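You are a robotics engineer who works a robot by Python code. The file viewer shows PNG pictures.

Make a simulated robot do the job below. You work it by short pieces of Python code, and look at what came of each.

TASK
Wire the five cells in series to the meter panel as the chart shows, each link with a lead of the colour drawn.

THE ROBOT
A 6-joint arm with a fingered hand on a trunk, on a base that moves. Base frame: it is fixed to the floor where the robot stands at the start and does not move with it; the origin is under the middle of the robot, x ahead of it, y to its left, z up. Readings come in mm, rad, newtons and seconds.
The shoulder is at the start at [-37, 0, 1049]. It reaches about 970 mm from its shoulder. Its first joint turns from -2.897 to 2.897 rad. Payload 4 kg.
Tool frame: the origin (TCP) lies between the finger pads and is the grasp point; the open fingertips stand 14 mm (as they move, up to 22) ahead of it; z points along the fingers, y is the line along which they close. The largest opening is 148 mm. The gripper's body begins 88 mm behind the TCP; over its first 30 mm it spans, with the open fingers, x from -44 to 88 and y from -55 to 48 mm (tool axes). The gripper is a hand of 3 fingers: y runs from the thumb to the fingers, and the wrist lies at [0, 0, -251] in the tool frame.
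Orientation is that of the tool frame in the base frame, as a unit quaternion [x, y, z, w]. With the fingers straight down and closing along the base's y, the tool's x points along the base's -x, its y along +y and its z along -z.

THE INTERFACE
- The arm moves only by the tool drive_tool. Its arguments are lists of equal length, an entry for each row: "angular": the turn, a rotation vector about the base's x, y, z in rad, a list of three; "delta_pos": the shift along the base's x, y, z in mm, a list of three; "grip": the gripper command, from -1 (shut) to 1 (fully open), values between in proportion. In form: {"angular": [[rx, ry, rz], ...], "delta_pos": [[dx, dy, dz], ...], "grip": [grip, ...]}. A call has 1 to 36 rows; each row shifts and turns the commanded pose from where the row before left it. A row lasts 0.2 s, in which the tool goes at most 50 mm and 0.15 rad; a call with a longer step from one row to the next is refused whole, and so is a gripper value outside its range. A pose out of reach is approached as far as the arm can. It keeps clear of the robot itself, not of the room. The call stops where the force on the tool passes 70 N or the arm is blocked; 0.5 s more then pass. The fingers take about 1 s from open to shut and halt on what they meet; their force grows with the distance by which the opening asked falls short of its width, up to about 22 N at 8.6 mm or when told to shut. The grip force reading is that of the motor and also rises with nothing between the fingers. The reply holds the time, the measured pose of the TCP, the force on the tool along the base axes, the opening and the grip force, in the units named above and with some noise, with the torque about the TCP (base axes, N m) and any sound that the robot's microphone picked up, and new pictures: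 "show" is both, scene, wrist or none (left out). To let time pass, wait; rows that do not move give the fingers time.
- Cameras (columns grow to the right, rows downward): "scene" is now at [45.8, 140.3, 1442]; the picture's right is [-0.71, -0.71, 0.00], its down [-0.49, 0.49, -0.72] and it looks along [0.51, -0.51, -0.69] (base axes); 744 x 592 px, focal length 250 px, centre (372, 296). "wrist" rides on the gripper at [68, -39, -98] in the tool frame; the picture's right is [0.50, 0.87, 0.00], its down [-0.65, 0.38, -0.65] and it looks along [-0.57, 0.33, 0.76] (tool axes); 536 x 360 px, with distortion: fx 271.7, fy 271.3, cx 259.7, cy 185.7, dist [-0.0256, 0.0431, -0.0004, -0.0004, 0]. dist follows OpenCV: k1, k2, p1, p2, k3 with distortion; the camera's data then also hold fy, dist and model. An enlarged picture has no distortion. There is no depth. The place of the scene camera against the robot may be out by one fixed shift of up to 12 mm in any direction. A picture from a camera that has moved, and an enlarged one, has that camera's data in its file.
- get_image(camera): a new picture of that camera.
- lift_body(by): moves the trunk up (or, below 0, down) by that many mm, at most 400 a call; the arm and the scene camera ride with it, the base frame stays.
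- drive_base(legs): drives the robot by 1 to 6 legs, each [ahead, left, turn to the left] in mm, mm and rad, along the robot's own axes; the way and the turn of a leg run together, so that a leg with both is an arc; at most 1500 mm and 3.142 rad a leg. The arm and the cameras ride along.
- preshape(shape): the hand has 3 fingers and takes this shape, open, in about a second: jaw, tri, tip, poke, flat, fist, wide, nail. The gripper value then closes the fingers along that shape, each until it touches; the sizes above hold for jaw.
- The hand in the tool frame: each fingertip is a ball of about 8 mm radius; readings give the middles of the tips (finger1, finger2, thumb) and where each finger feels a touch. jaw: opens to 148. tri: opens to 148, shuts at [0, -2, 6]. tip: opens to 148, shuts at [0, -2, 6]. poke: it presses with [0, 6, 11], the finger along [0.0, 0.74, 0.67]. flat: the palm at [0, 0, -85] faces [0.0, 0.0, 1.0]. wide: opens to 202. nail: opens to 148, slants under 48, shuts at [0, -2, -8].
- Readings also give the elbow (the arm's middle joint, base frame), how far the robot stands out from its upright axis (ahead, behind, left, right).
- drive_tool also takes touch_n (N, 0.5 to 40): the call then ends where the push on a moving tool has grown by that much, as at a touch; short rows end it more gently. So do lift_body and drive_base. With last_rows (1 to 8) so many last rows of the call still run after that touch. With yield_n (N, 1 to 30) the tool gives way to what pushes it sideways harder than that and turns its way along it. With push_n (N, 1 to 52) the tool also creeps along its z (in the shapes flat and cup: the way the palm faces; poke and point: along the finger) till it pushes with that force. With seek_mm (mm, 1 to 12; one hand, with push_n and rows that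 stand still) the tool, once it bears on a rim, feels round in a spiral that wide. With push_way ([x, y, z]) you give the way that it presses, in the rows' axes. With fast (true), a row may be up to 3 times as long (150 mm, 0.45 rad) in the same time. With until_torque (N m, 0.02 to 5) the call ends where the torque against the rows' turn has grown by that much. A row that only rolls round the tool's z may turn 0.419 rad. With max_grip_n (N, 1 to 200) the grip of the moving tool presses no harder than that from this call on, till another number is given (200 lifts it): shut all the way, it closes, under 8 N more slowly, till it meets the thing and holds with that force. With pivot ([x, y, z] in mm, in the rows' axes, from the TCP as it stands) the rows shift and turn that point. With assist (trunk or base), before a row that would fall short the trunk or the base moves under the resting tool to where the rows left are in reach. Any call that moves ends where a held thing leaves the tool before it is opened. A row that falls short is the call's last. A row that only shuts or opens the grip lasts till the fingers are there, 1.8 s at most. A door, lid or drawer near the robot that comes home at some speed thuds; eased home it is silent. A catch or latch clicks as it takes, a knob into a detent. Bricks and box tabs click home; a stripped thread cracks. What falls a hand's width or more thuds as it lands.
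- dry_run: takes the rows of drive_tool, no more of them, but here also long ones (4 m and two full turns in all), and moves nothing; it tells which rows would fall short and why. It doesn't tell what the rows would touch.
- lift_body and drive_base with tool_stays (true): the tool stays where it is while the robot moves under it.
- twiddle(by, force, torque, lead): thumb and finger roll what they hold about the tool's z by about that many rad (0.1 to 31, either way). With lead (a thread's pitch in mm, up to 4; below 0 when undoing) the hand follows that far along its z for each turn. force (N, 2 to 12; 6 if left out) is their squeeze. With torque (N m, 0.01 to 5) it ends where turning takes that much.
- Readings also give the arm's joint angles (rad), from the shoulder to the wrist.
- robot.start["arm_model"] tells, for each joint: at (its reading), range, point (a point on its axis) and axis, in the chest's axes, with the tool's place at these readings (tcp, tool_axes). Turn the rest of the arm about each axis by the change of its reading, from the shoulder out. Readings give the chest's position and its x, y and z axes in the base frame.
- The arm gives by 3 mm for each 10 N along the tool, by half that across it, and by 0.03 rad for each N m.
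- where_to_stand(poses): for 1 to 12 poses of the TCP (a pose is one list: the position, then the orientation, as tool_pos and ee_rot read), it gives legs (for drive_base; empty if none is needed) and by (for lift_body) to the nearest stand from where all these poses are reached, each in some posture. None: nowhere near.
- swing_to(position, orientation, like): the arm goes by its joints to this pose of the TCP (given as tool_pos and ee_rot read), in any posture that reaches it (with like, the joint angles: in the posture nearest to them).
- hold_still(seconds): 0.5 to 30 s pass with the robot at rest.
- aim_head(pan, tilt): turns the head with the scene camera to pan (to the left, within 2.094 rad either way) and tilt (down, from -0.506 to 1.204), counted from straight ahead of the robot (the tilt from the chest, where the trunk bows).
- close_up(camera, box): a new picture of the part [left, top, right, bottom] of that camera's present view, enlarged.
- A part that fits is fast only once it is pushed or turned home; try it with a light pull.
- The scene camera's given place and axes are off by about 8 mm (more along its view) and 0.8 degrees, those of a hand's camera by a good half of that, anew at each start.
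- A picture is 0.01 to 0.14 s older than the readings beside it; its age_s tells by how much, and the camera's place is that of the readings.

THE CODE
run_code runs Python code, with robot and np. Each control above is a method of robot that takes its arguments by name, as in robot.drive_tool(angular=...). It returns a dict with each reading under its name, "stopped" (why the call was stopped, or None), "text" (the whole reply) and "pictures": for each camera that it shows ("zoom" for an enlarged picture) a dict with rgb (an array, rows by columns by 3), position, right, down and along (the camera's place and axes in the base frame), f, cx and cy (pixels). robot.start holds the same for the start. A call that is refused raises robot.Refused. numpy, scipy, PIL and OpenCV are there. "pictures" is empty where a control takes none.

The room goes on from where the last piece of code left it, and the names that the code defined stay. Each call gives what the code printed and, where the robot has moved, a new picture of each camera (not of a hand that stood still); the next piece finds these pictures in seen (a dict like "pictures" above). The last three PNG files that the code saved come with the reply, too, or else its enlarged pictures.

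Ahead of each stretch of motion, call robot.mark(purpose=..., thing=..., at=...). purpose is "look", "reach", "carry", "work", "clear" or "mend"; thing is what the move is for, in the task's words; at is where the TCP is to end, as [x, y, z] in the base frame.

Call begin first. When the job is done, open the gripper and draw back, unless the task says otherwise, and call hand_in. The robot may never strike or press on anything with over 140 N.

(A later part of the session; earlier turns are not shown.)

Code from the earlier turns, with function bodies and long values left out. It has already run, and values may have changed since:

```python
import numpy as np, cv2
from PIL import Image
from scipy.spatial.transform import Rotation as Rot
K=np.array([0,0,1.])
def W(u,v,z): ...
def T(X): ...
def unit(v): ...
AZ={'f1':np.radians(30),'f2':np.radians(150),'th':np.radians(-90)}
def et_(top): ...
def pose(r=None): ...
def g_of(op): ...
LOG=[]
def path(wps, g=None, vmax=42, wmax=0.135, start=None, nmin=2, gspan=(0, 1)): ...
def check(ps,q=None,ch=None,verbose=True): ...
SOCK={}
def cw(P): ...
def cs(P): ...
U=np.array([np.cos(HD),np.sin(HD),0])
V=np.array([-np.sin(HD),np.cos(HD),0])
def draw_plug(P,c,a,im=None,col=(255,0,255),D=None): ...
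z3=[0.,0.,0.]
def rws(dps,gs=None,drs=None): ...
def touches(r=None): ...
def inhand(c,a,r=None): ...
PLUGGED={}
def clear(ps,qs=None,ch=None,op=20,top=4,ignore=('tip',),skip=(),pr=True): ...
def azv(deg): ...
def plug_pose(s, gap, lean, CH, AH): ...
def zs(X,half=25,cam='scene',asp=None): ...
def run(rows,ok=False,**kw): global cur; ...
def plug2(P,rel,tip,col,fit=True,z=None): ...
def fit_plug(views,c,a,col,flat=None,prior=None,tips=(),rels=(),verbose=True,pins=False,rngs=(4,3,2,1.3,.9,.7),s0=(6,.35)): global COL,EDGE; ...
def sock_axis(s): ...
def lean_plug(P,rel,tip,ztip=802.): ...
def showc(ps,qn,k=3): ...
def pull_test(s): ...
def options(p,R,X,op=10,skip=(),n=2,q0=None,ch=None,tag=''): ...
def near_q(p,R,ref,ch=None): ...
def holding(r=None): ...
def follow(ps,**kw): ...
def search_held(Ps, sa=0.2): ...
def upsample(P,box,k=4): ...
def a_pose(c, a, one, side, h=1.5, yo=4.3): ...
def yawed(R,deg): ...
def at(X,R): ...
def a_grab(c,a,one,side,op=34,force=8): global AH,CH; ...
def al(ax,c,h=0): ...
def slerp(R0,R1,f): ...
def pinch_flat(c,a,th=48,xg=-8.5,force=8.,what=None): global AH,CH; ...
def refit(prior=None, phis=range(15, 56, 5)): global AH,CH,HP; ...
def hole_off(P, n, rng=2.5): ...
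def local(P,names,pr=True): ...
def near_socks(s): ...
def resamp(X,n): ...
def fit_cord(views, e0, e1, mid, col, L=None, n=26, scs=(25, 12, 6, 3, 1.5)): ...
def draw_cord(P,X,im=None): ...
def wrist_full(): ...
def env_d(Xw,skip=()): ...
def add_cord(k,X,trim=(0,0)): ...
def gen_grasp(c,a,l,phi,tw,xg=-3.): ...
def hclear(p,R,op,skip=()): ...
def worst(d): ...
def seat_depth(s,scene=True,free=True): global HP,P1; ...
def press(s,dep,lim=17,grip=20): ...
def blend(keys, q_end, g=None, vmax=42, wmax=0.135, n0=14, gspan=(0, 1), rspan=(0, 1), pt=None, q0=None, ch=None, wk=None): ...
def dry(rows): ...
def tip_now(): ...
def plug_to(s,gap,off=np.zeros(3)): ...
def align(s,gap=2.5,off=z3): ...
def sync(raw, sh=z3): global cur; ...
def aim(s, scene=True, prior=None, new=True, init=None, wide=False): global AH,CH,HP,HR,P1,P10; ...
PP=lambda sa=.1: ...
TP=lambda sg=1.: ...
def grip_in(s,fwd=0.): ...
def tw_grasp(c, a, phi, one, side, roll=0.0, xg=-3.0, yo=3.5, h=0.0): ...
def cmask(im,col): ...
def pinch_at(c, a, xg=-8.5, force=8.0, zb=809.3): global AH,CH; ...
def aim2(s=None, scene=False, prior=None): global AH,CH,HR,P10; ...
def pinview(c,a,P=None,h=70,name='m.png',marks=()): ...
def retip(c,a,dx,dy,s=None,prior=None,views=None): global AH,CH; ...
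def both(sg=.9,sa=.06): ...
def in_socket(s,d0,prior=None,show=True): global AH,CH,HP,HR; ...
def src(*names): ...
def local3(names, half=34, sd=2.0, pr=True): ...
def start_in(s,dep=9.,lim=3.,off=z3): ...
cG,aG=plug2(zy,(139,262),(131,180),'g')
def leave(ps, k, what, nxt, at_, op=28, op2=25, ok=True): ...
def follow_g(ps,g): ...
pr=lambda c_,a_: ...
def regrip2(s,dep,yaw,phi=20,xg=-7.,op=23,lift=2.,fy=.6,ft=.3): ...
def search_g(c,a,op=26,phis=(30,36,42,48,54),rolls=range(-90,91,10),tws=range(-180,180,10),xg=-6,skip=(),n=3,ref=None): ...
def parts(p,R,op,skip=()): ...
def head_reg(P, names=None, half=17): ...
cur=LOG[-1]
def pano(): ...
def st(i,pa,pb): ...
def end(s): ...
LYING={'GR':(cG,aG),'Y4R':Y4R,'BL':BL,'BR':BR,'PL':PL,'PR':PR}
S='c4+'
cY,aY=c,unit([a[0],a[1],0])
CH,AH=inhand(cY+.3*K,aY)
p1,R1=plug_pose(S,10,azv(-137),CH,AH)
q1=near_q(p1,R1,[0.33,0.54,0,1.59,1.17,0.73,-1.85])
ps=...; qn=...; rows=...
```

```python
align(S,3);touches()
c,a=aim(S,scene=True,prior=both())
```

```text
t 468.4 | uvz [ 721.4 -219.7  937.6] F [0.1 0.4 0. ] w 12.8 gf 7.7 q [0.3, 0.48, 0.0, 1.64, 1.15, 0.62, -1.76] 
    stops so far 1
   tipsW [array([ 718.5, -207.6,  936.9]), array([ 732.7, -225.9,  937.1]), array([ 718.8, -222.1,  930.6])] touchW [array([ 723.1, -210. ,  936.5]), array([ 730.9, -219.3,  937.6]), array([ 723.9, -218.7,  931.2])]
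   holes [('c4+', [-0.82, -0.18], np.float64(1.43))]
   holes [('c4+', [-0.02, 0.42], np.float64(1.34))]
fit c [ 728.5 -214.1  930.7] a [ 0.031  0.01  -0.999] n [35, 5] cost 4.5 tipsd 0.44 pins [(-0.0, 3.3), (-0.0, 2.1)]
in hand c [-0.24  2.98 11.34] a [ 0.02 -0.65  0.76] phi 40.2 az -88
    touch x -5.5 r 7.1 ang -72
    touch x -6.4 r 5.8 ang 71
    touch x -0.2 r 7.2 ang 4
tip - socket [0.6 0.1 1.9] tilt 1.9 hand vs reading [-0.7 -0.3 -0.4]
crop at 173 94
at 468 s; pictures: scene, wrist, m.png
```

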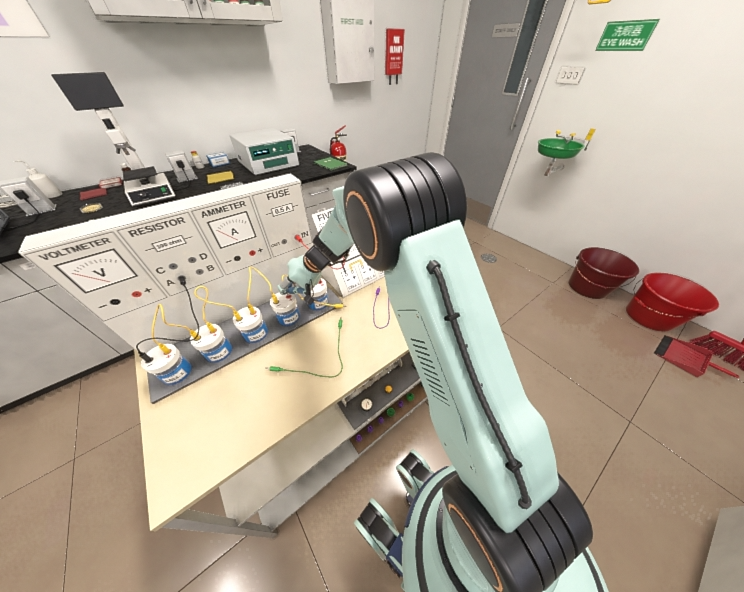

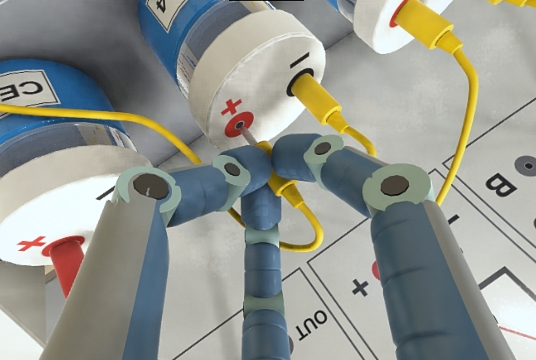

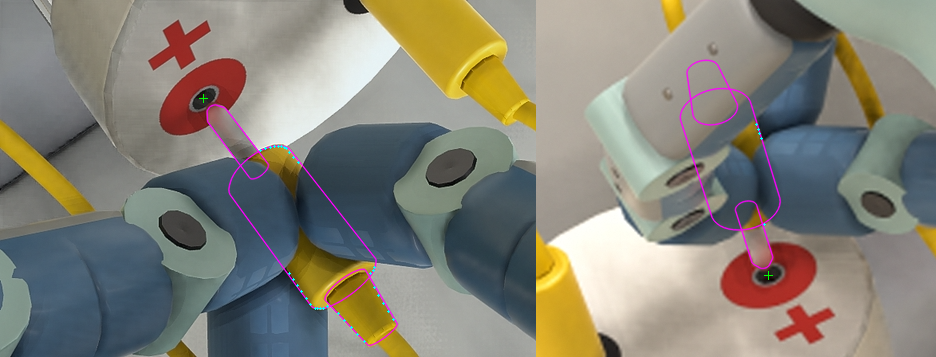

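```python
def feed(s,lim=3.):
    d=start_in(s,10,lim);touches();c,a,dep=in_socket(s,d,show=False);ax=sock_axis(s)
    if 3.5<dep<8.5 and d>3.5:
        n=int(np.ceil((10.6-dep)/1.25));run(rws([ax*(10.6-dep)/n]*n),touch_n=6,ok=True);touches();dep+=2.5
    return in_socket(s,dep)
c,a,dep=feed(S)
rows=regrip2(S,dep,0,phi=20);dry(rows)
```

```text
t 469.9 | uvz [ 720.5 -219.2  929.2] F [-0.4 -1.  -1.5] w 12.1 gf 8.1 q [0.3, 0.49, 0.0, 1.64, 1.17, 0.61, -1.78] STOP: stopped in row 5: the force on the tool changed by as much as was asked; the commanded pos
    stops so far 1
tip [ 0.3  1.1 -6. ]
   tipsW [array([ 717.6, -207. ,  928.5]), array([ 731.9, -224.1,  928.1]), array([ 717.9, -221.5,  922.2])] touchW [array([ 722.3, -209.9,  928.2]), array([ 729.4, -218.7,  927.6]), array([ 722.9, -217. ,  922.6])]
fit c [ 729.7 -213.5  921.4] a [-0.042 -0.023 -0.999] n [33] cost 2.7 tipsd 0.58 pins 
in hand c [-0.69  2.88 12.33] a [ 0.04 -0.7   0.71] phi 44.6 az -86
    touch x -6.0 r 7.6 ang -61
    touch x -5.6 r 5.7 ang 54
    touch x -0.3 r 7.3 ang -5
depth 7.4 tilt 2.7
t 470.9 | uvz [ 720.3 -219.5  927.3] F [ 0.4 -0.2  2.5] w 12.0 gf 8.1 q [0.3, 0.49, 0.0, 1.65, 1.18, 0.61, -1.8] 
    stops so far 1
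   tipsW [array([ 717.4, -207.3,  926.6]), array([ 731.8, -224.1,  926. ]), array([ 717.7, -222. ,  921.6])] touchW [array([ 722.5, -211. ,  925.6]), array([ 729.6, -220. ,  926.7]), array([ 722.8, -217.9,  921.8])]
fit c [ 729.6 -213.5  920.9] a [-0.039 -0.023 -0.999] n [33] cost 2.7 tipsd 0.61 pins 
in hand c [-0.5   3.43 11.95] a [ 0.04 -0.7   0.71] phi 44.6 az -86
    touch x -4.7 r 6.8 ang -56
    touch x -5.9 r 6.9 ang 57
    touch x -0.8 r 7.7 ang 0
depth 7.8 tilt 2.6
rows 6 err 0.0001 step 0.21 qend [ 0.19  0.58  0.    1.3   0.35  0.85 -0.97] min [ 0.19  0.49  0.    1.3   0.35  0.61 -1.8 ] max [ 0.3   0.58  0.    1.65  1.18  0.85 -0.97] min|q6| 0.61
clear [('plug c4-', (6, 'tip', 4)), ('cord y3', (6, 'fin', 4)), ('cell4', (9, 'tip', 0)), ('cell5', (31, 'fin', 0))]
camera [[597.0, -229.0, 975.0], [598.0, -227.0, 981.0], [603.0, -224.0, 992.0], [608.0, -220.0, 1001.0], [615.0, -215.0, 1008.0], [621.0, -210.0, 1014.0], [623.0, -208.0, 1016.0]]
dry: every row is in reach
at 471 s; pictures: scene, wrist, m.png
```

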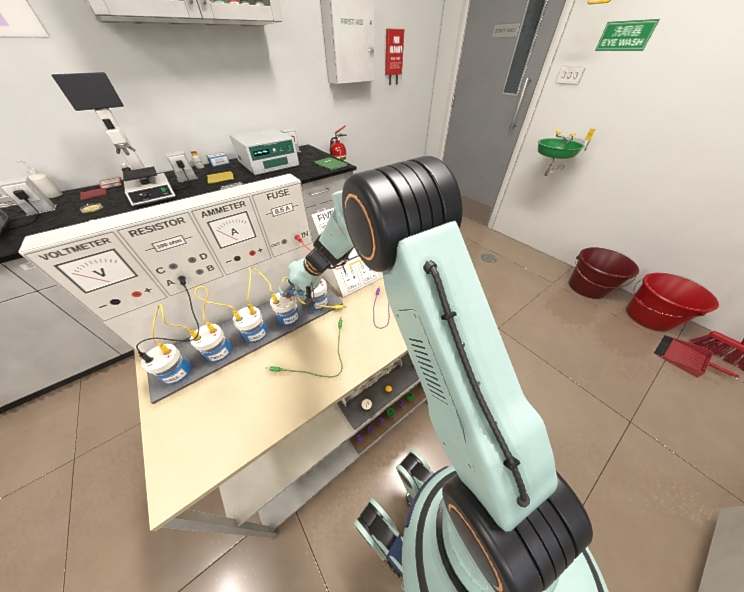

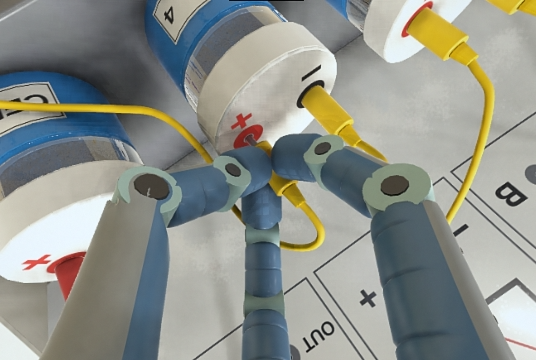

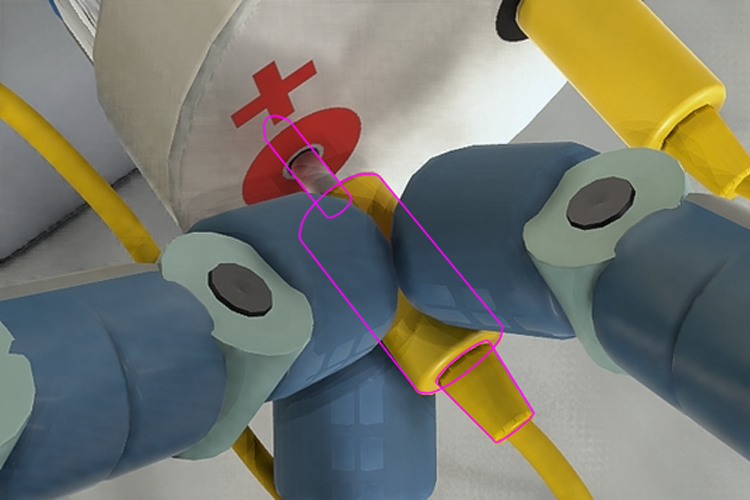

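```python
run(rws([-1.2*K,-1.*K]),touch_n=5,ok=True);c,a,dep=in_socket(S,dep+1,show=False)
rows=regrip2(S,dep,12,phi=20,fy=.5,ft=.5)
if dry(rows):
    run(rows,ok=True);touches();c,a,dep=in_socket(S,dep)
```

```text
t 471.5 | uvz [ 720.9 -219.   926.1] F [ 0.5 -0.9  3.4] w 12.0 gf 7.5 q [0.3, 0.5, 0.0, 1.65, 1.18, 0.61, -1.8] 
    stops so far 1
fit c [ 729.3 -213.8  919.6] a [-0.025 -0.012 -1.   ] n [33] cost 2.5 tipsd 0.66 pins 
in hand c [-0.65  3.63 12.1 ] a [ 0.04 -0.69  0.72] phi 43.6 az -86
    touch x -5.1 r 7.9 ang -65
    touch x -5.6 r 6.9 ang 65
    touch x -0.4 r 8.2 ang -3
depth 9.2 tilt 1.6
rows 6 err 0.0002 step 0.19 qend [ 0.21  0.62  0.    1.23  0.4   0.94 -1.2 ] min [ 0.21  0.5   0.    1.23  0.4   0.61 -1.81] max [ 0.3   0.62  0.    1.65  1.18  0.94 -1.2 ] min|q6| 0.61
clear [('cell4', (6, 'tip', 0)), ('plug c4-', (8, 'tip', 4)), ('cord y3', (12, 'fin', 4)), ('cell5', (28, 'fin', 0))]
camera [[596.0, -229.0, 974.0], [598.0, -230.0, 979.0], [602.0, -232.0, 989.0], [608.0, -234.0, 999.0], [615.0, -233.0, 1007.0], [621.0, -231.0, 1012.0], [624.0, -230.0, 1015.0]]
dry: every row is in reach
t 473.2 | uvz [ 728.3 -214.3  930.2] F [-0.1  0.6 -0.2] w 22.5 gf 0.1 q [0.21, 0.62, 0.0, 1.23, 0.39, 0.95, -1.2] 
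    stops so far 1
   tipsW [array([ 721.9, -194.3,  927.7]), array([ 748.3, -215.3,  928.6]), array([ 719.5, -227. ,  917.8])] touchW []
fit c [ 733.8 -213.   917.6] a [-0.248 -0.057 -0.967] n [60] cost 9.5 tipsd 0.69 pins 
in hand c [-3.2   0.25 13.9 ] a [ 0.18 -0.51  0.84] phi 32.8 az -71
depth 10.3 tilt 14.7
at 473 s; pictures: scene, wrist, m.png
```

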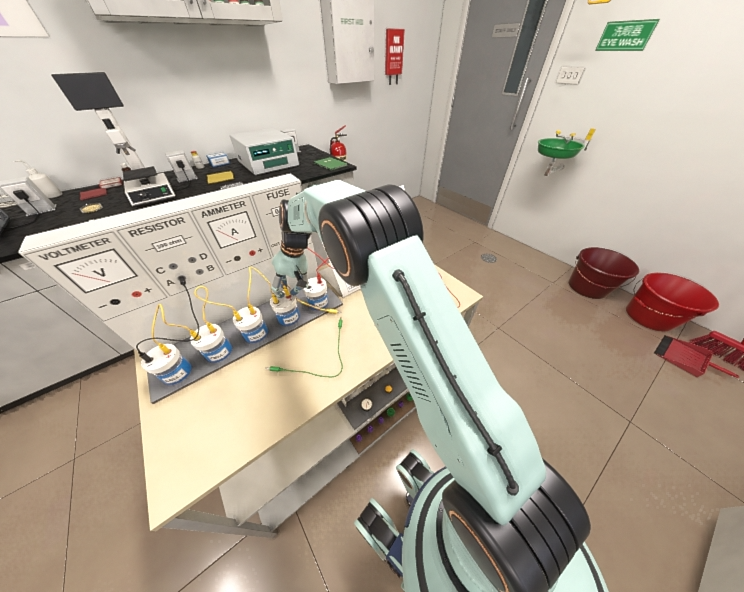

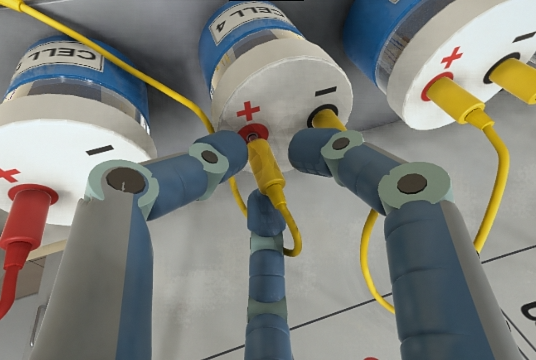

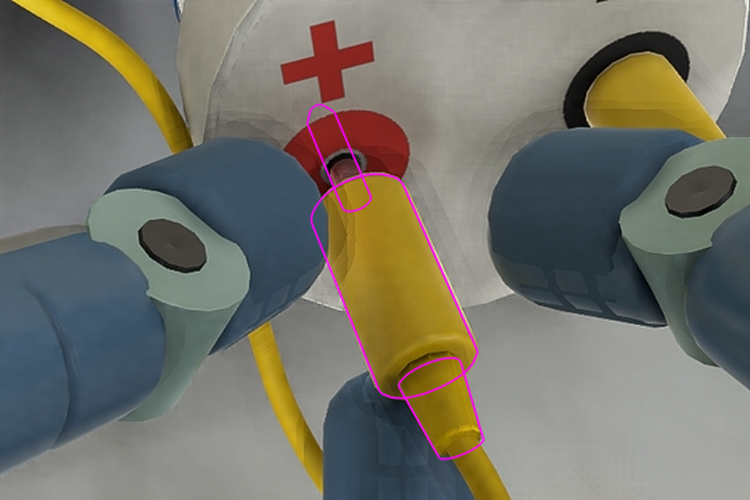

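```python
grip_in(S,fwd=3.5);print(cur['fingertips'])
r=press(S,min(dep,9.5))
```

```text
centre err [-0.4 -0.3  0. ]
t 474.6 | uvz [ 726.8 -212.7  926.5] F [-0.8 -1.   0.3] w 16.8 gf 16.1 q [0.21, 0.62, 0.0, 1.24, 0.4, 0.94, -1.2] 
    stops so far 1
   tipsW [array([ 723.1, -201.2,  924. ]), array([ 739.6, -214.2,  925.1]), array([ 721.3, -220.2,  918.7])] touchW [array([ 725.4, -207.2,  924.9]), array([ 733.5, -213.7,  925. ]), array([ 724. , -217.9,  918.7])]
[[9.9, 5.7, 4.6], [-11.1, 5.6, 3.7], [0.0, -11.4, 4.2]]
t 476.4 | uvz [ 726.1 -216.1  917. ] F [-1.3  0.2 16.1] w 16.0 gf 19.8 q [0.21, 0.63, 0.0, 1.25, 0.41, 0.92, -1.22] 
    heard snap
    stops so far 1
   tipsW [array([ 722.6, -204.9,  915.2]), array([ 738.9, -216. ,  916.2]), array([ 720.3, -223.7,  910.3])] touchW [array([ 725.3, -209.6,  915.2]), array([ 733.5, -216. ,  916.3]), array([ 723.8, -219.7,  910.2])]
at 476 s; pictures: scene, wrist
```

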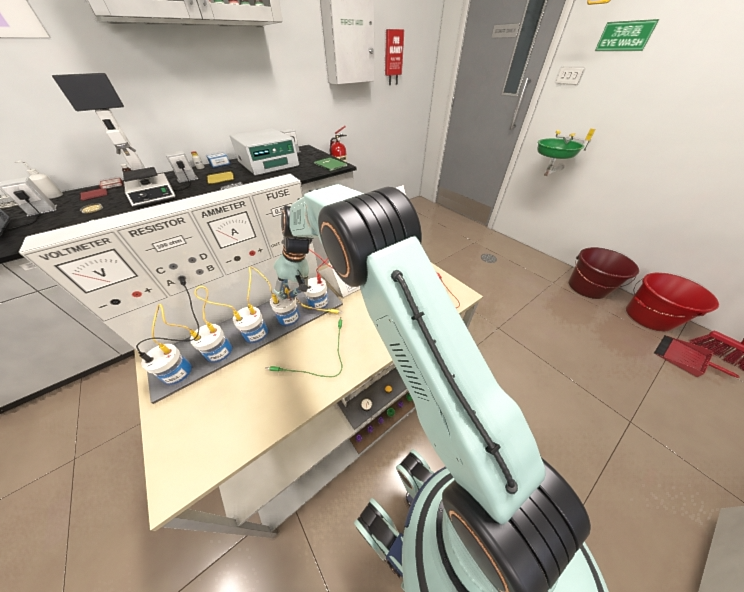

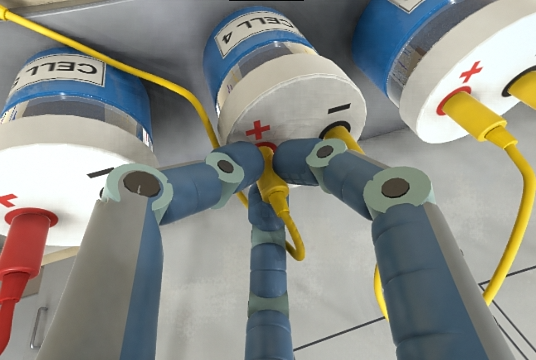

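```python
pull_test(S);PLUGGED[S]='y'
zy=cs(zs(W(680,-300,830),30));Image.fromarray(zy['rgb']).save('a.png')
```

```text
t 477.1 | uvz [ 725.9 -215.1  917.9] F [ 1.3 -1.3  3.4] w 15.8 gf 19.9 q [0.21, 0.63, 0.0, 1.25, 0.4, 0.92, -1.22] 
    stops so far 1
t 478.7 | uvz [ 726.1 -213.5  920.2] F [ 0.8 -1.  -0.7] w 15.2 gf 20.3 q [0.21, 0.62, 0.0, 1.25, 0.4, 0.93, -1.21] 
    stops so far 1
moved by pull 2.3 pull 0.7
at 479 s; pictures: scene, wrist, a.png
```

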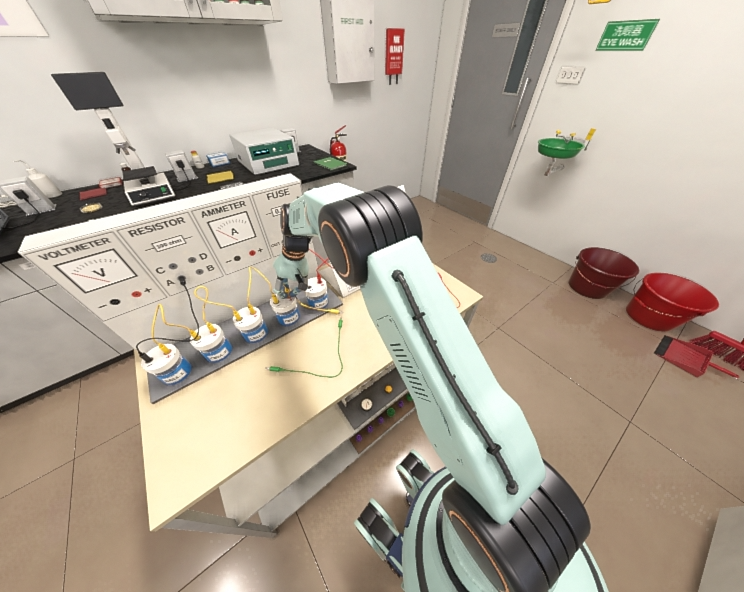

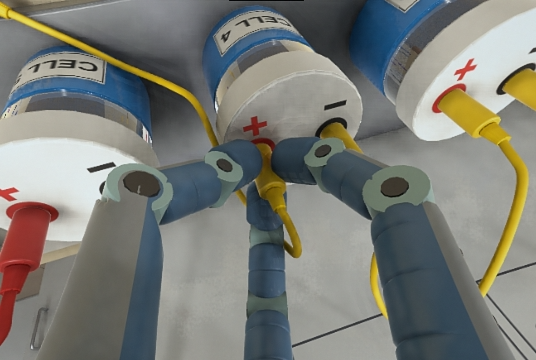

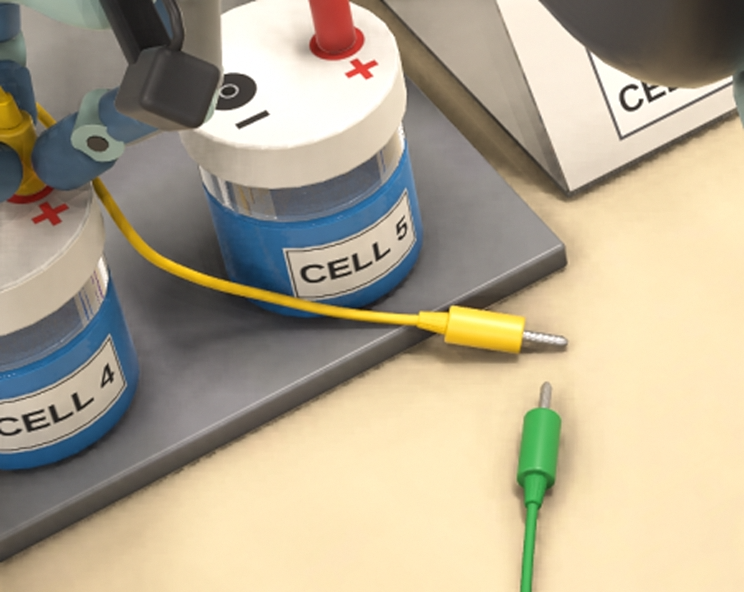

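```python
L_=lean_plug(zy,(419,320),(567,342));cY,aY=min(L_,key=lambda x:abs(x[1][2]))
cY,aY=fit_plug([zy],cY,aY,'y',prior=lambda c_,a_:np.array([((c_+28*a_)[2]-801.8)/.7]));print('az %.0f el %.0f'%(np.degrees(np.arctan2(aY@V,aY@U)),np.degrees(np.arcsin(aY[2]))))
S='c5-';LYING={'GR':(cG,aG)}
for ph in(80,76,72):
  for one in('f2','f1'):
    p,R=tw_grasp(cY,aY,ph,one,1,xg=-3.,yo=3.8,h=-.5);print(ph,one,'lone az %.0f'%np.degrees(np.arctan2(R@et_(one)@V,R@et_(one)@U)),parts(p,R,27),'tips z',[(p+R@(22*et_(t)+[0,0,5]))[2].round(1) for t in AZ]);options(p,R,cY,op=27,n=1)
    if ph!=76: continue
    CHn,AHn=R.T@(cY-p)+2*R.T@aY,R.T@aY
    for az in(150,158,165,172):
        p1,R1=plug_pose(S,-14,azv(az),CHn,AHn);print('   ',az,{k:v for k,v in parts(p1,R1,15,skip=(S,)).items() if v[0]<30});options(p1,R1,SOCK[S],op=15,n=2)
```

```text
rear [ 673.6 -311.4  817.4] tip [ 646.5 -352.6  802. ] az -123 el -17
rear [ 679.5 -313.8  810.6] tip [ 646.5 -352.6  802. ] az -130 el -10
fit c [ 665.5 -331.5  805.5] a [-0.666 -0.735 -0.127] n [53] cost 6.1 tipsd 0.94 pins 
az -132 el -7
80 f2 lone az -42 {'tip': (-8.0, 'tray'), 'fin': (1.3, 'tray'), 'palm': (-3.6, 'cell5'), 'cam': (73.1, 'cell5'), 'wrist': (-1.6, 'cord r1')} tips z [np.float64(804.0), np.float64(804.9), np.float64(805.7)]
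 [ 0.26  0.76  0.    1.28  0.01  0.95 -0.44] sight (4, 'cam') [('tray', (-8, 'tip', 0)), ('cell5', (-4, 'palm', 0))]
80 f1 lone az -42 {'tip': (-8.0, 'tray'), 'fin': (1.3, 'tray'), 'palm': (-4.1, 'cell5'), 'cam': (-7.7, 'cell5'), 'wrist': (-1.6, 'cord r1')} tips z [np.float64(804.9), np.float64(805.7), np.float64(804.0)]
 [0.26 0.76 0.   1.28 0.01 0.95 1.65] sight (8, 'tip') [('tray', (-8, 'tip', 0)), ('cell5', (-8, 'cam', 0))]
76 f2 lone az -42 {'tip': (-8.0, 'tray'), 'fin': (-0.8, 'cell5'), 'palm': (-6.8, 'cell5'), 'cam': (70.0, 'cell5'), 'wrist': (-5.3, 'cord r1')} tips z [np.float64(802.6), np.float64(804.9), np.float64(807.1)]
 [ 0.24  0.79  0.    1.22 -0.06  1.02 -0.38] sight (8, 'tip') [('tray', (-8, 'tip', 0)), ('cell5', (-7, 'palm', 0))]
    150 {'tip': (-2.4, 'cell5'), 'fin': (-0.3, 'cell5'), 'cam': (27.8, 'plug c4-')}
 [-0.05  0.62  0.    1.92  0.82 -1.03  0.21] sight (-9, 'palm') [('cell5', (-2, 'tip', 0)), ('cell4', (1, 'fin', 0))]
 [-0.05  0.62  0.    1.92 -2.32  1.03 -2.94] sight (-9, 'palm') [('cell5', (-2, 'tip', 0)), ('cell4', (1, 'fin', 0))]
    158 {'tip': (-2.4, 'cell5'), 'fin': (-0.9, 'cell5')}
 [ 0.02  0.59  0.    2.    0.58 -1.    0.32] sight (-12, 'palm') [('cell5', (-2, 'tip', 0)), ('cell4', (10, 'fin', 0))]
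 [ 0.02  0.59  0.    2.   -2.56  1.   -2.82] sight (-12, 'palm') [('cell5', (-2, 'tip', 0)), ('cell4', (10, 'fin', 0))]
    165 {'tip': (-2.4, 'cell5'), 'fin': (-1.7, 'cell5')}
 [ 0.08  0.58  0.    2.04  0.37 -1.    0.41] sight (-4, 'palm') [('cell5', (-2, 'tip', 0)), ('plug c5+', (12, 'fin', 0))]
 [ 0.08  0.58  0.    2.04 -2.78  1.   -2.73] sight (-4, 'palm') [('cell5', (-2, 'tip', 0)), ('plug c5+', (12, 'fin', 0))]
    172 {'tip': (-2.4, 'cell5'), 'fin': (-2.7, 'cell5')}
 [ 0.14  0.57  0.    2.06  0.14 -1.    0.5 ] sight (3, 'tip') [('cell5', (-3, 'fin', 0)), ('plug c5+', (9, 'fin', 0))]
76 f1 lone az -42 {'tip': (-8.0, 'tray'), 'fin': (-0.8, 'cell5'), 'palm': (-7.4, 'cell5'), 'cam': (-13.5, 'cell5'), 'wrist': (-5.3, 'cord r1')} tips z [np.float64(804.9), np.float64(807.1), np.float64(802.6)]
 [ 0.24  0.79  0.    1.22 -0.06  1.02  1.71] sight (8, 'tip') [('cell5', (-13, 'cam', 0)), ('tray', (-8, 'tip', 0))]
    150 {'tip': (-2.4, 'cell5'), 'fin': (-0.3, 'cell5')}
 [-0.05  0.62  0.    1.92 -2.32  1.03 -0.84] sight (-10, 'palm') [('cell5', (-2, 'tip', 0)), ('cell4', (1, 'fin', 0))]
 [-0.05  0.62  0.    1.92  0.82 -1.03  2.3 ] sight (-10, 'palm') [('cell5', (-2, 'tip', 0)), ('cell4', (1, 'fin', 0))]
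    158 {'tip': (-2.4, 'cell5'), 'fin': (-0.9, 'cell5')}
 [ 0.02  0.59  0.    2.   -2.56  1.   -0.73] sight (-10, 'fin') [('cell5', (-2, 'tip', 0)), ('cell4', (10, 'fin', 0))]
 [ 0.02  0.59  0.    2.    0.58 -1.    2.41] sight (-10, 'fin') [('cell5', (-2, 'tip', 0)), ('cell4', (10, 'fin', 0))]
    165 {'tip': (-2.4, 'cell5'), 'fin': (-1.7, 'cell5')}
 [ 0.08  0.58  0.    2.04 -2.78  1.   -0.63] sight (-4, 'palm') [('cell5', (-2, 'tip', 0)), ('plug c5+', (12, 'fin', 0))]
 [ 0.08  0.58  0.    2.04  0.37 -1.    2.51] sight (-4, 'palm') [('cell5', (-2, 'tip', 0)), ('plug c5+', (12, 'fin', 0))]
    172 {'tip': (-2.4, 'cell5'), 'fin': (-2.7, 'cell5')}
 [ 0.14  0.57  0.    2.06  0.14 -1.    2.6 ] sight (0, 'palm') [('cell5', (-3, 'fin', 0)), ('plug c5+', (9, 'fin', 0))]
72 f2 lone az -42 {'tip': (-8.0, 'tray'), 'fin': (-7.3, 'cell5'), 'palm': (-10.2, 'cell5'), 'cam': (67.2, 'cell5'), 'wrist': (-7.2, 'cord r1')} tips z [np.float64(801.3), np.float64(804.9), np.float64(808.4)]
 [ 0.22  0.83  0.    1.16 -0.12  1.1  -0.33] sight (7, 'tip') [('cell5', (-10, 'palm', 0)), ('tray', (-8, 'tip', 0))]
72 f1 lone az -42 {'tip': (-8.0, 'tray'), 'fin': (-7.3, 'cell5'), 'palm': (-11.1, 'cell5'), 'cam': (-19.8, 'cell5'), 'wrist': (-7.2, 'cord r1')} tips z [np.float64(804.9), np.float64(808.4), np.float64(801.3)]
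 [ 0.22  0.83  0.    1.16 -0.12  1.1   1.76] sight (7, 'tip') [('cell5', (-20, 'cam', 0)), ('tray', (-8, 'tip', 0))]
at 479 s; pictures: none, as the robot has not moved
```

```python
cY,aY=W(661.5,-329.8,810.5),unit(np.cos(np.radians(17))*azv(-123)-np.sin(np.radians(17))*K)
pg,Rg=tw_grasp(cY,aY,80,'f2',1,xg=-3.,yo=3.8);print(parts(pg,Rg,27),T(Rg[:,2]))
cur=LOG[-1];p0,R0=pose()
rows,ps=path([(p0-38*R0[:,2],R0),(W(678,-250,960),slerp(R0,Rg,.4)),(W(648,-322,905),slerp(R0,Rg,.9)),(pg-42*Rg[:,2],Rg)]);qs=check(ps);clear(ps[2:],qs[2:],op=27,skip=(S,'c4+'))
leave(ps,3,'fourth yellow lead, plugged into cell 4 plus','fourth yellow lead, second plug',pg,op=27,op2=27)
Wz=cw(zs(cY,60,'wrist'));zy2=cs(zs(cY,22));Image.fromarray(np.hstack([cv2.resize(draw_plug(Wz,cY,aY),(888,592)),draw_plug(zy2,cY,aY)])).save('a.png')
```

```text
{'tip': (-8.0, 'tray'), 'fin': (6.9, 'lying GR'), 'palm': (7.7, 'cord r1'), 'cam': (91.2, 'lying GR'), 'wrist': (1.1, 'cord r1')} [ 0.1  0.1 -1. ]
rows 8 err 0.0000 step 0.12 qend [ 0.34  0.63  0.    1.4   0.22  0.9  -0.8 ] min [ 0.2   0.47  0.    1.24  0.22  0.9  -1.21] max [ 0.34  0.63  0.    1.44  0.4   0.99 -0.8 ] min|q6| 0.90
clear [('cord r1', (1, 'palm', 6)), ('cell5', (16, 'fin', 6)), ('cord y3', (29, 'tip', 0)), ('plug c4-', (30, 'tip', 0))]
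t 480.0 | uvz [ 724.9 -214.7  923.9] F [-0.5 -0.2 -2.8] w 29.5 gf 0.0 q [0.21, 0.62, 0.0, 1.25, 0.4, 0.93, -1.21] 
    stops so far 1
t 481.2 | uvz [ 690.7 -241.9  960.1] F [-0.6 -0.5 -0.2] w 27.6 gf 0.0 q [0.24, 0.51, 0.0, 1.33, 0.32, 0.99, -1.05] 
    stops so far 1
t 482.6 | uvz [ 655.  -330.7  858.2] F [-0.1  0.1 -0.4] w 27.6 gf 0.0 q [0.34, 0.64, 0.0, 1.4, 0.22, 0.91, -0.81] 
    stops so far 1
at 483 s; pictures: scene, wrist, a.png
```

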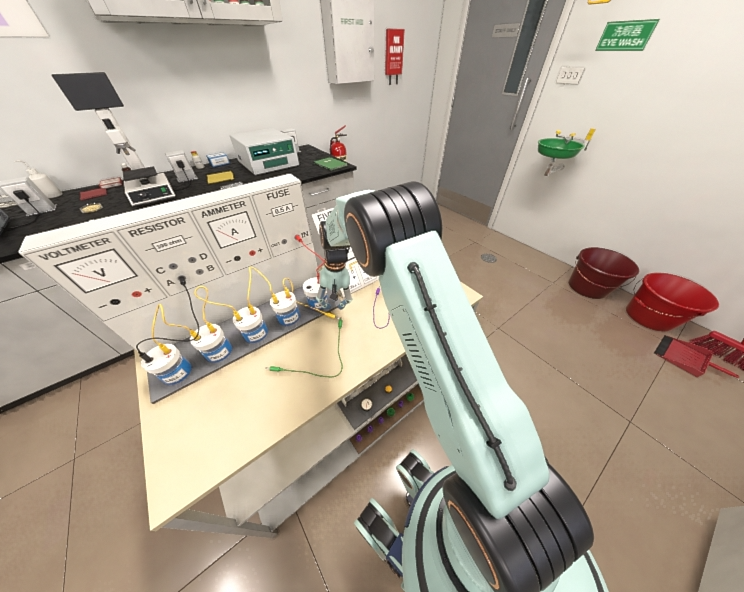

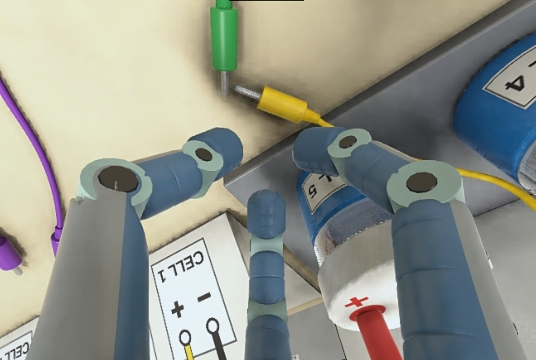

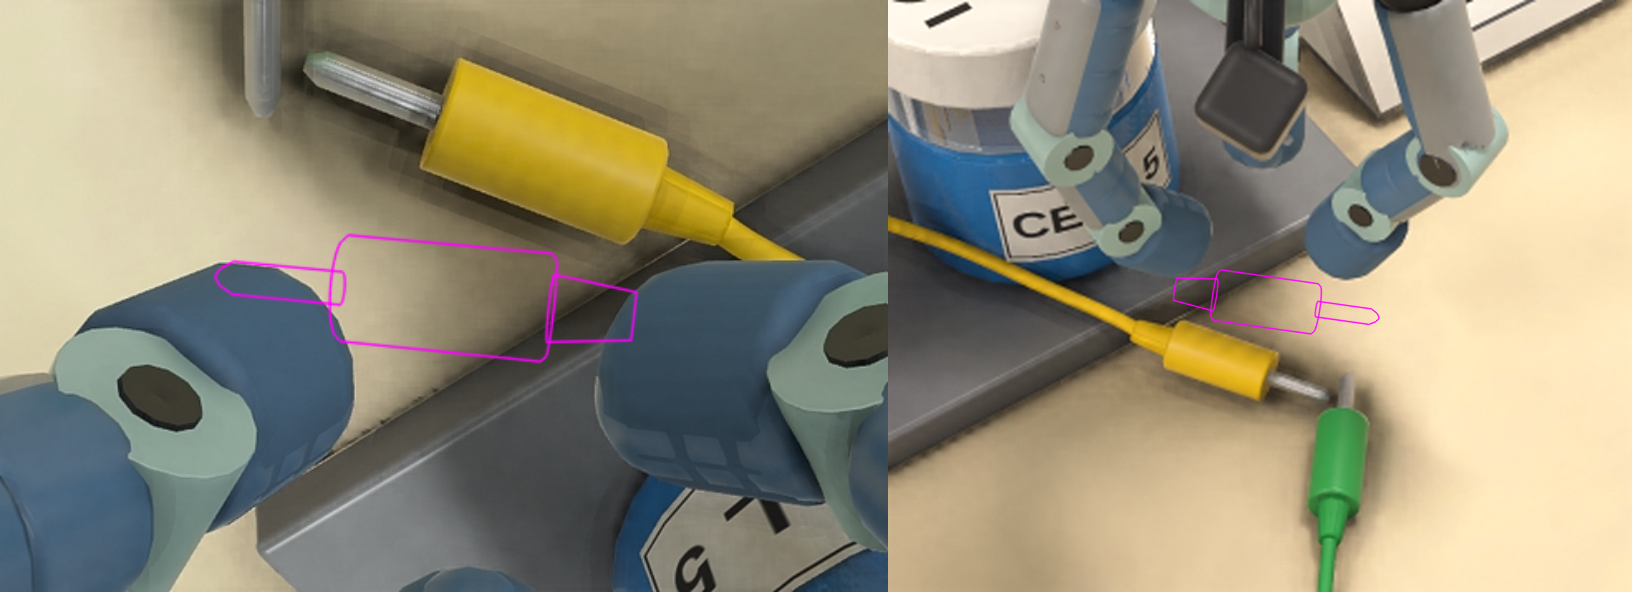

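```python
k_=536/888;L_=lean_plug(Wz,(730*k_,224*k_),(305*k_,68*k_));c,a=min(L_,key=lambda x:abs(x[1][2]))
sync(zs(cY,60,'wrist'))
c,a=fit_plug([Wz,zy2],c,a,'y',prior=lambda c_,a_:np.array([min(0,(c_+28*a_)[2]-801.5)/.5,min(0,(c_+13*a_)[2]-806.3)/.3]),tips=[(0,np.array([306*k_,68*k_]))]);cY,aY=c,a;print('az %.0f el %.0f'%(np.degrees(np.arctan2(aY@V,aY@U)),np.degrees(np.arcsin(aY[2]))),'tip',T(c+29*a))
Image.fromarray(np.hstack([cv2.resize(draw_plug(Wz,cY,aY),(888,592)),draw_plug(zy2,cY,aY)])).save('a.png')
cG,aG=plug2(zy2,(1329-888,540),(1348-888,373),'g');LYING={'GR':(cG,aG)}
for ph in(84,80,76):
    for xg in(-3,-1):
        p,R=tw_grasp(cY,aY,ph,'f2',1,xg=xg,yo=3.8,h=0);print(ph,xg,parts(p,R,27),'tips z',[round(float((p+R@(20*et_(t)+[0,0,5]))[2]),1) for t in AZ],{k:round(v,1) for k,v in hclear(p,R,27).items() if v<8})
```

```text
rear [ 659.9 -297.   831.7] tip [ 631.7 -328.5  802. ] az -132 el -35
rear [ 669.6 -296.6  816.8] tip [ 631.7 -328.5  802. ] az -140 el -17
fit c [ 653.2 -310.8  809.1] a [-0.767 -0.603 -0.22 ] n [67, 58] cost 14.9 tipsd 0.48 pins 
az -142 el -13 tip [ 631.  -328.3  802.7]
plug [ 608.4 -317.5  806.5] az -37 len 52
84 -3 {'tip': (-2.0, 'table'), 'fin': (2.5, 'lying GR'), 'palm': (10.8, 'cell5'), 'cam': (91.9, 'cell4'), 'wrist': (24.1, 'cord r1')} tips z [811.3, 809.2, 807.2] {'table': -2.0, 'tray': 2.8, 'lying GR': 2.5}
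84 -1 {'tip': (-2.5, 'table'), 'fin': (1.1, 'lying GR'), 'palm': (11.6, 'cell5'), 'cam': (93.6, 'cell4'), 'wrist': (24.5, 'cord r1')} tips z [810.8, 808.8, 806.8] {'table': -2.5, 'tray': 4.3, 'lying GR': 1.1}
80 -3 {'tip': (-0.7, 'table'), 'fin': (4.8, 'lying GR'), 'palm': (6.1, 'cell5'), 'cam': (84.8, 'cell4'), 'wrist': (21.8, 'cell5')} tips z [810.0, 809.2, 808.4] {'table': -0.7, 'tray': 2.9, 'cell5': 6.1, 'lying GR': 4.8}
80 -1 {'tip': (-1.1, 'table'), 'fin': (3.4, 'lying GR'), 'palm': (6.5, 'cell5'), 'cam': (86.5, 'cell4'), 'wrist': (22.5, 'cell5')} tips z [809.6, 808.8, 808.0] {'table': -1.1, 'tray': 4.4, 'cell5': 6.5, 'lying GR': 3.4}
76 -3 {'tip': (-0.2, 'table'), 'fin': (6.2, 'tray'), 'palm': (2.1, 'cell5'), 'cam': (77.6, 'cell4'), 'wrist': (17.1, 'cell5')} tips z [808.8, 809.2, 809.6] {'table': -0.2, 'tray': 2.9, 'cell5': 2.1, 'lying GR': 5.7}
76 -1 {'tip': (-0.6, 'table'), 'fin': (5.7, 'lying GR'), 'palm': (2.2, 'cell5'), 'cam': (79.3, 'cell4'), 'wrist': (17.6, 'cell5')} tips z [808.4, 808.8, 809.2] {'table': -0.6, 'tray': 4.5, 'cell5': 2.2, 'lying GR': 3.8}
at 483 s; pictures: a.png
```

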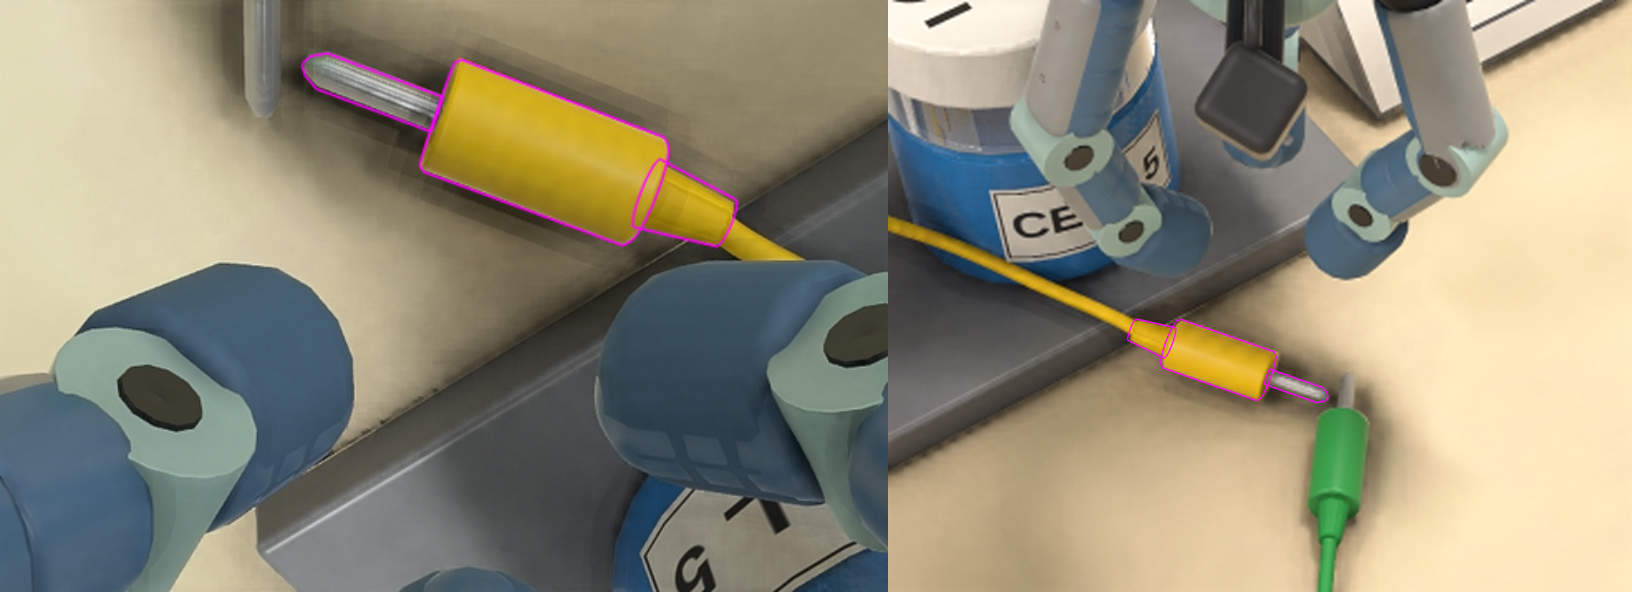

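```python
pg,Rg=tw_grasp(cY,aY,80,'f2',1,xg=-3.,yo=3.8,h=0.)
robot.mark(purpose='reach',thing='fourth yellow lead, second plug',at=[float(x) for x in pg])
rows,ps=path([(pg-20*Rg[:,2],Rg),(pg,Rg)],vmax=12);clear(ps,None,op=27);run(rows);touches()
dz=float(np.clip(.8+(3-cur['force'][2])*.3,0,2))
run(rws([-.5*dz*K,-.5*dz*K,z3,z3],[g_of(22),g_of(16),g_of(10),-1]),max_grip_n=10,ok=True);touches();print(cur['fingertips'],cur['touch'])
CH,AH=inhand(cY,aY);c,a=aim(None,scene=False,prior=TP())
```

```text
clear [('cord r1', (0, 'palm', 0)), ('tray', (3, 'tip', 7)), ('lying GR', (5, 'fin', 7)), ('cell5', (6, 'palm', 7))]
t 484.2 | uvz [ 649.1 -306.9  815.3] F [-2.5  0.4  8.6] w 28.2 gf 0.0 q [0.26, 0.68, 0.0, 1.44, 0.1, 0.82, -0.34] 
    stops so far 1
   tipsW [array([ 658. , -286.3,  810. ]), array([ 662.3, -323.1,  809. ]), array([ 628.2, -309.8,  808.5])] touchW [None, array([ 657.9, -325.1,  799.9]), array([ 626.8, -314.1,  799.7])]
t 485.8 | uvz [ 650.  -305.4  814.7] F [-0.3  0.3  3.2] w 24.3 gf 10.3 q [0.26, 0.68, 0.0, 1.44, 0.1, 0.81, -0.33] 
    stops so far 1
   tipsW [array([ 654.5, -291.4,  810.9]), array([ 659.4, -318.7,  811.3]), array([ 635.1, -306.8,  810.6])] touchW [array([ 656. , -296.6,  811.2]), array([ 655.4, -313.6,  809.9]), array([ 638.8, -311.5,  808.5])]
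[[13.1, 6.3, 4.3], [-14.6, 7.3, 3.5], [0.6, -15.1, 3.5]] [[7.8, 7.1, 4.0], [-9.0, 4.0, 4.8], [-4.6, -12.2, 5.6]]
fit c [ 651.4 -308.3  807.3] a [-0.755 -0.616 -0.226] n [0] cost 0.2 tipsd 1.71 pins [(-0.0, 1.6)]
in hand c [-3.47  0.77  5.76] a [-0.51 -0.84  0.18] phi 79.6 az -121
    touch x -11.4 r 6.4 ang -93
    touch x -0.1 r 6.5 ang 82
    touch x 11.5 r 6.1 ang -68
at 486 s; pictures: scene, wrist, m.png
```

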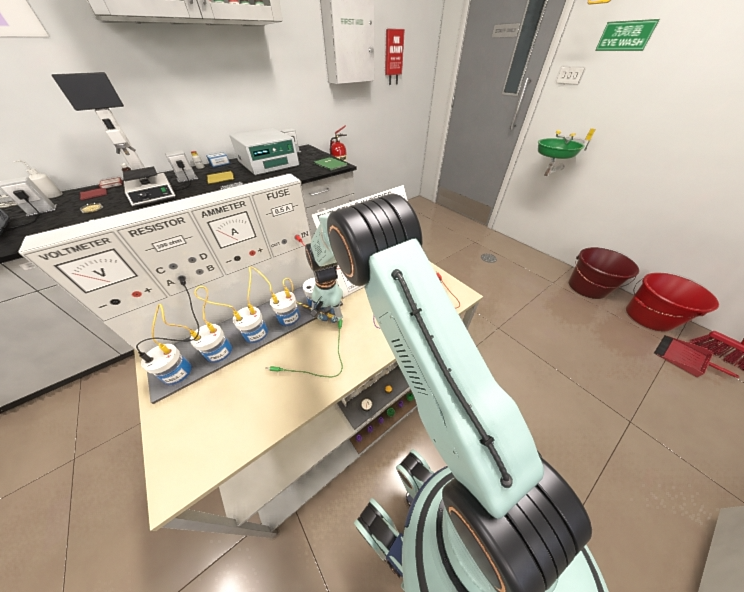

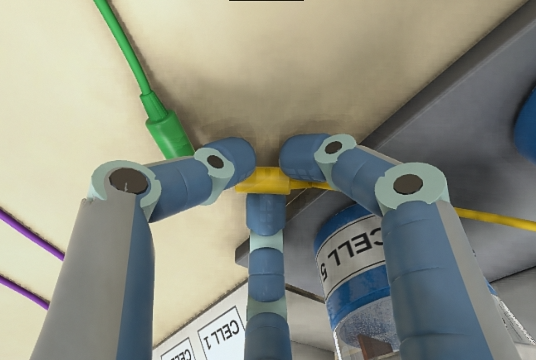

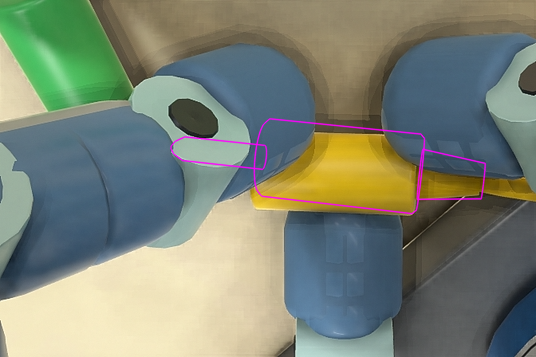

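```python
cur=LOG[-1];cY0,aY0=cY,aY
for ph in(86,82,78):
  for ro in(0,8,14,-8,-14):
    p,R=tw_grasp(cY,aY,ph,'f1',1,roll=ro,xg=-4.5,yo=3.8,h=0);pa=parts(p,R,27)
    print(ph,ro,'z',T(R[:,2]).round(2).tolist(),{k:v for k,v in pa.items() if v[0]<12},'tips z',[round(float((p+R@(17*et_(t)+[0,0,5]))[2]),1) for t in AZ])
```

```text
86 0 z [0.12, 0.09, -0.99] {'tip': (-2.4, 'table'), 'fin': (2.4, 'lying GR'), 'palm': (10.7, 'cell5'), 'cam': (-6.9, 'plug c5+')} tips z [809.6, 807.3, 811.8]
86 8 z [0.2, -0.02, -0.98] {'tip': (-4.4, 'table'), 'fin': (1.1, 'lying GR'), 'cam': (7.5, 'plug c5+')} tips z [811.4, 805.7, 810.1]
86 14 z [0.26, -0.1, -0.96] {'tip': (-5.9, 'table'), 'fin': (0.2, 'lying GR')} tips z [812.7, 804.4, 808.9]
86 -8 z [0.03, 0.2, -0.98] {'tip': (-2.0, 'table'), 'fin': (2.1, 'tray'), 'palm': (4.9, 'cell5'), 'cam': (-16.1, 'plug c5+'), 'wrist': (5.1, 'cord r1')} tips z [807.8, 809.0, 813.5]
86 -14 z [-0.04, 0.28, -0.96] {'tip': (-3.8, 'table'), 'fin': (-1.4, 'tray'), 'palm': (0.9, 'cell5'), 'cam': (-14.0, 'plug c5+'), 'wrist': (-11.2, 'cord r1')} tips z [806.5, 810.2, 814.7]
82 0 z [0.06, 0.05, -1.0] {'tip': (-1.0, 'table'), 'fin': (4.7, 'lying GR'), 'palm': (6.5, 'cell5'), 'cam': (-2.1, 'plug c5+')} tips z [809.6, 808.3, 810.8]
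82 8 z [0.15, -0.06, -0.99] {'tip': (-3.1, 'table'), 'fin': (3.2, 'lying GR'), 'cam': (9.2, 'plug c5+')} tips z [811.4, 806.7, 809.1]
82 14 z [0.21, -0.14, -0.97] {'tip': (-4.6, 'table'), 'fin': (2.3, 'lying GR')} tips z [812.7, 805.4, 807.9]
82 -8 z [-0.02, 0.16, -0.99] {'tip': (-2.0, 'table'), 'fin': (2.0, 'tray'), 'palm': (2.3, 'cell5'), 'cam': (-8.3, 'cord r1'), 'wrist': (2.5, 'cord r1')} tips z [807.8, 810.0, 812.5]
82 -14 z [-0.09, 0.24, -0.97] {'tip': (-3.8, 'table'), 'fin': (-1.4, 'tray'), 'palm': (-1.5, 'cell5'), 'cam': (-7.9, 'cord r1'), 'wrist': (-14.1, 'cord r1')} tips z [806.5, 811.2, 813.7]
78 0 z [0.01, 0.01, -1.0] {'tip': (0.3, 'table'), 'fin': (6.4, 'tray'), 'palm': (3.1, 'cell5'), 'cam': (1.5, 'cell5')} tips z [809.6, 809.4, 809.7]
78 8 z [0.09, -0.1, -0.99] {'tip': (-1.8, 'table'), 'fin': (5.5, 'lying GR'), 'palm': (8.1, 'cell5'), 'cam': (5.9, 'cell5')} tips z [811.4, 807.7, 808.1]
78 14 z [0.15, -0.18, -0.97] {'tip': (-3.3, 'table'), 'fin': (4.5, 'lying GR'), 'cam': (8.0, 'cell5')} tips z [812.7, 806.4, 806.9]
78 -8 z [-0.08, 0.11, -0.99] {'tip': (-2.0, 'table'), 'fin': (1.9, 'tray'), 'palm': (-1.5, 'cell5'), 'cam': (-4.7, 'cell5'), 'wrist': (-0.9, 'cord r1')} tips z [807.8, 811.0, 811.4]
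78 -14 z [-0.14, 0.19, -0.97] {'tip': (-3.8, 'table'), 'fin': (-1.4, 'tray'), 'palm': (-6.1, 'cell5'), 'cam': (-10.4, 'cell5'), 'wrist': (-17.4, 'cord r1')} tips z [806.5, 812.2, 812.7]
at 486 s; pictures: none, as the robot has not moved
```

```python
p0,R0=pose();pg,Rg=tw_grasp(cY,aY,79,'f1',1,roll=7,xg=-4.5,yo=3.8)
tilt=Rot.from_rotvec(-V*np.radians(12)).as_matrix();Rm=tilt@yawed(R0,-60);print(T(Rm[:,2]))
rows,ps=path([(p0+18*K,yawed(R0,-3)),(p0+32*K-3*U,Rm),(pg-30*Rg[:,2],Rg)]);qs=check(ps);m=clear(ps[2:],qs[2:],op=27,top=6)
print([T(p+R@np.array([72,-41,-105.])).round().tolist() for p,R in ps[::3]])
if dry(rows) and m[0][1][0]>-6:
    robot.mark(purpose='mend',thing='fourth yellow lead, second plug: take it so that the camera sees its pin',at=[float(x) for x in pg])
    run(rws([z3],[g_of(27)]),ok=True);follow(ps)
    HR=zs(cY,60,'wrist');Wz=cw(HR);zy2=cs(zs(cY,22));Image.fromarray(np.hstack([cv2.resize(draw_plug(Wz,cY,aY),(888,592)),draw_plug(zy2,cY,aY)])).save('a.png')
```

```text
[ 0.2 -0.  -1. ]
rows 18 err 0.0001 step 0.17 qend [ 0.21  0.59  0.    1.52 -0.05  0.75  1.93] min [ 0.21  0.51  0.    1.45 -0.05  0.51 -0.33] max [0.27 0.68 0.   1.69 0.15 0.83 1.93] min|q6| 0.51
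clear [('cell5', (-6, 'fin', 9)), ('lying GR', (16, 'tip', 0)), ('cord r1', (16, 'cam', 16)), ('tray', (18, 'tip', 0)), ('plug c5+', (21, 'cam', 16)), ('plug c4+', (27, 'cam', 11))]
[[595.0, -242.0, 919.0], [609.0, -232.0, 944.0], [630.0, -225.0, 950.0], [652.0, -226.0, 954.0], [684.0, -239.0, 957.0], [710.0, -263.0, 957.0], [723.0, -285.0, 955.0]]
dry: every row is in reach
at 486 s; pictures: scene, wrist
```

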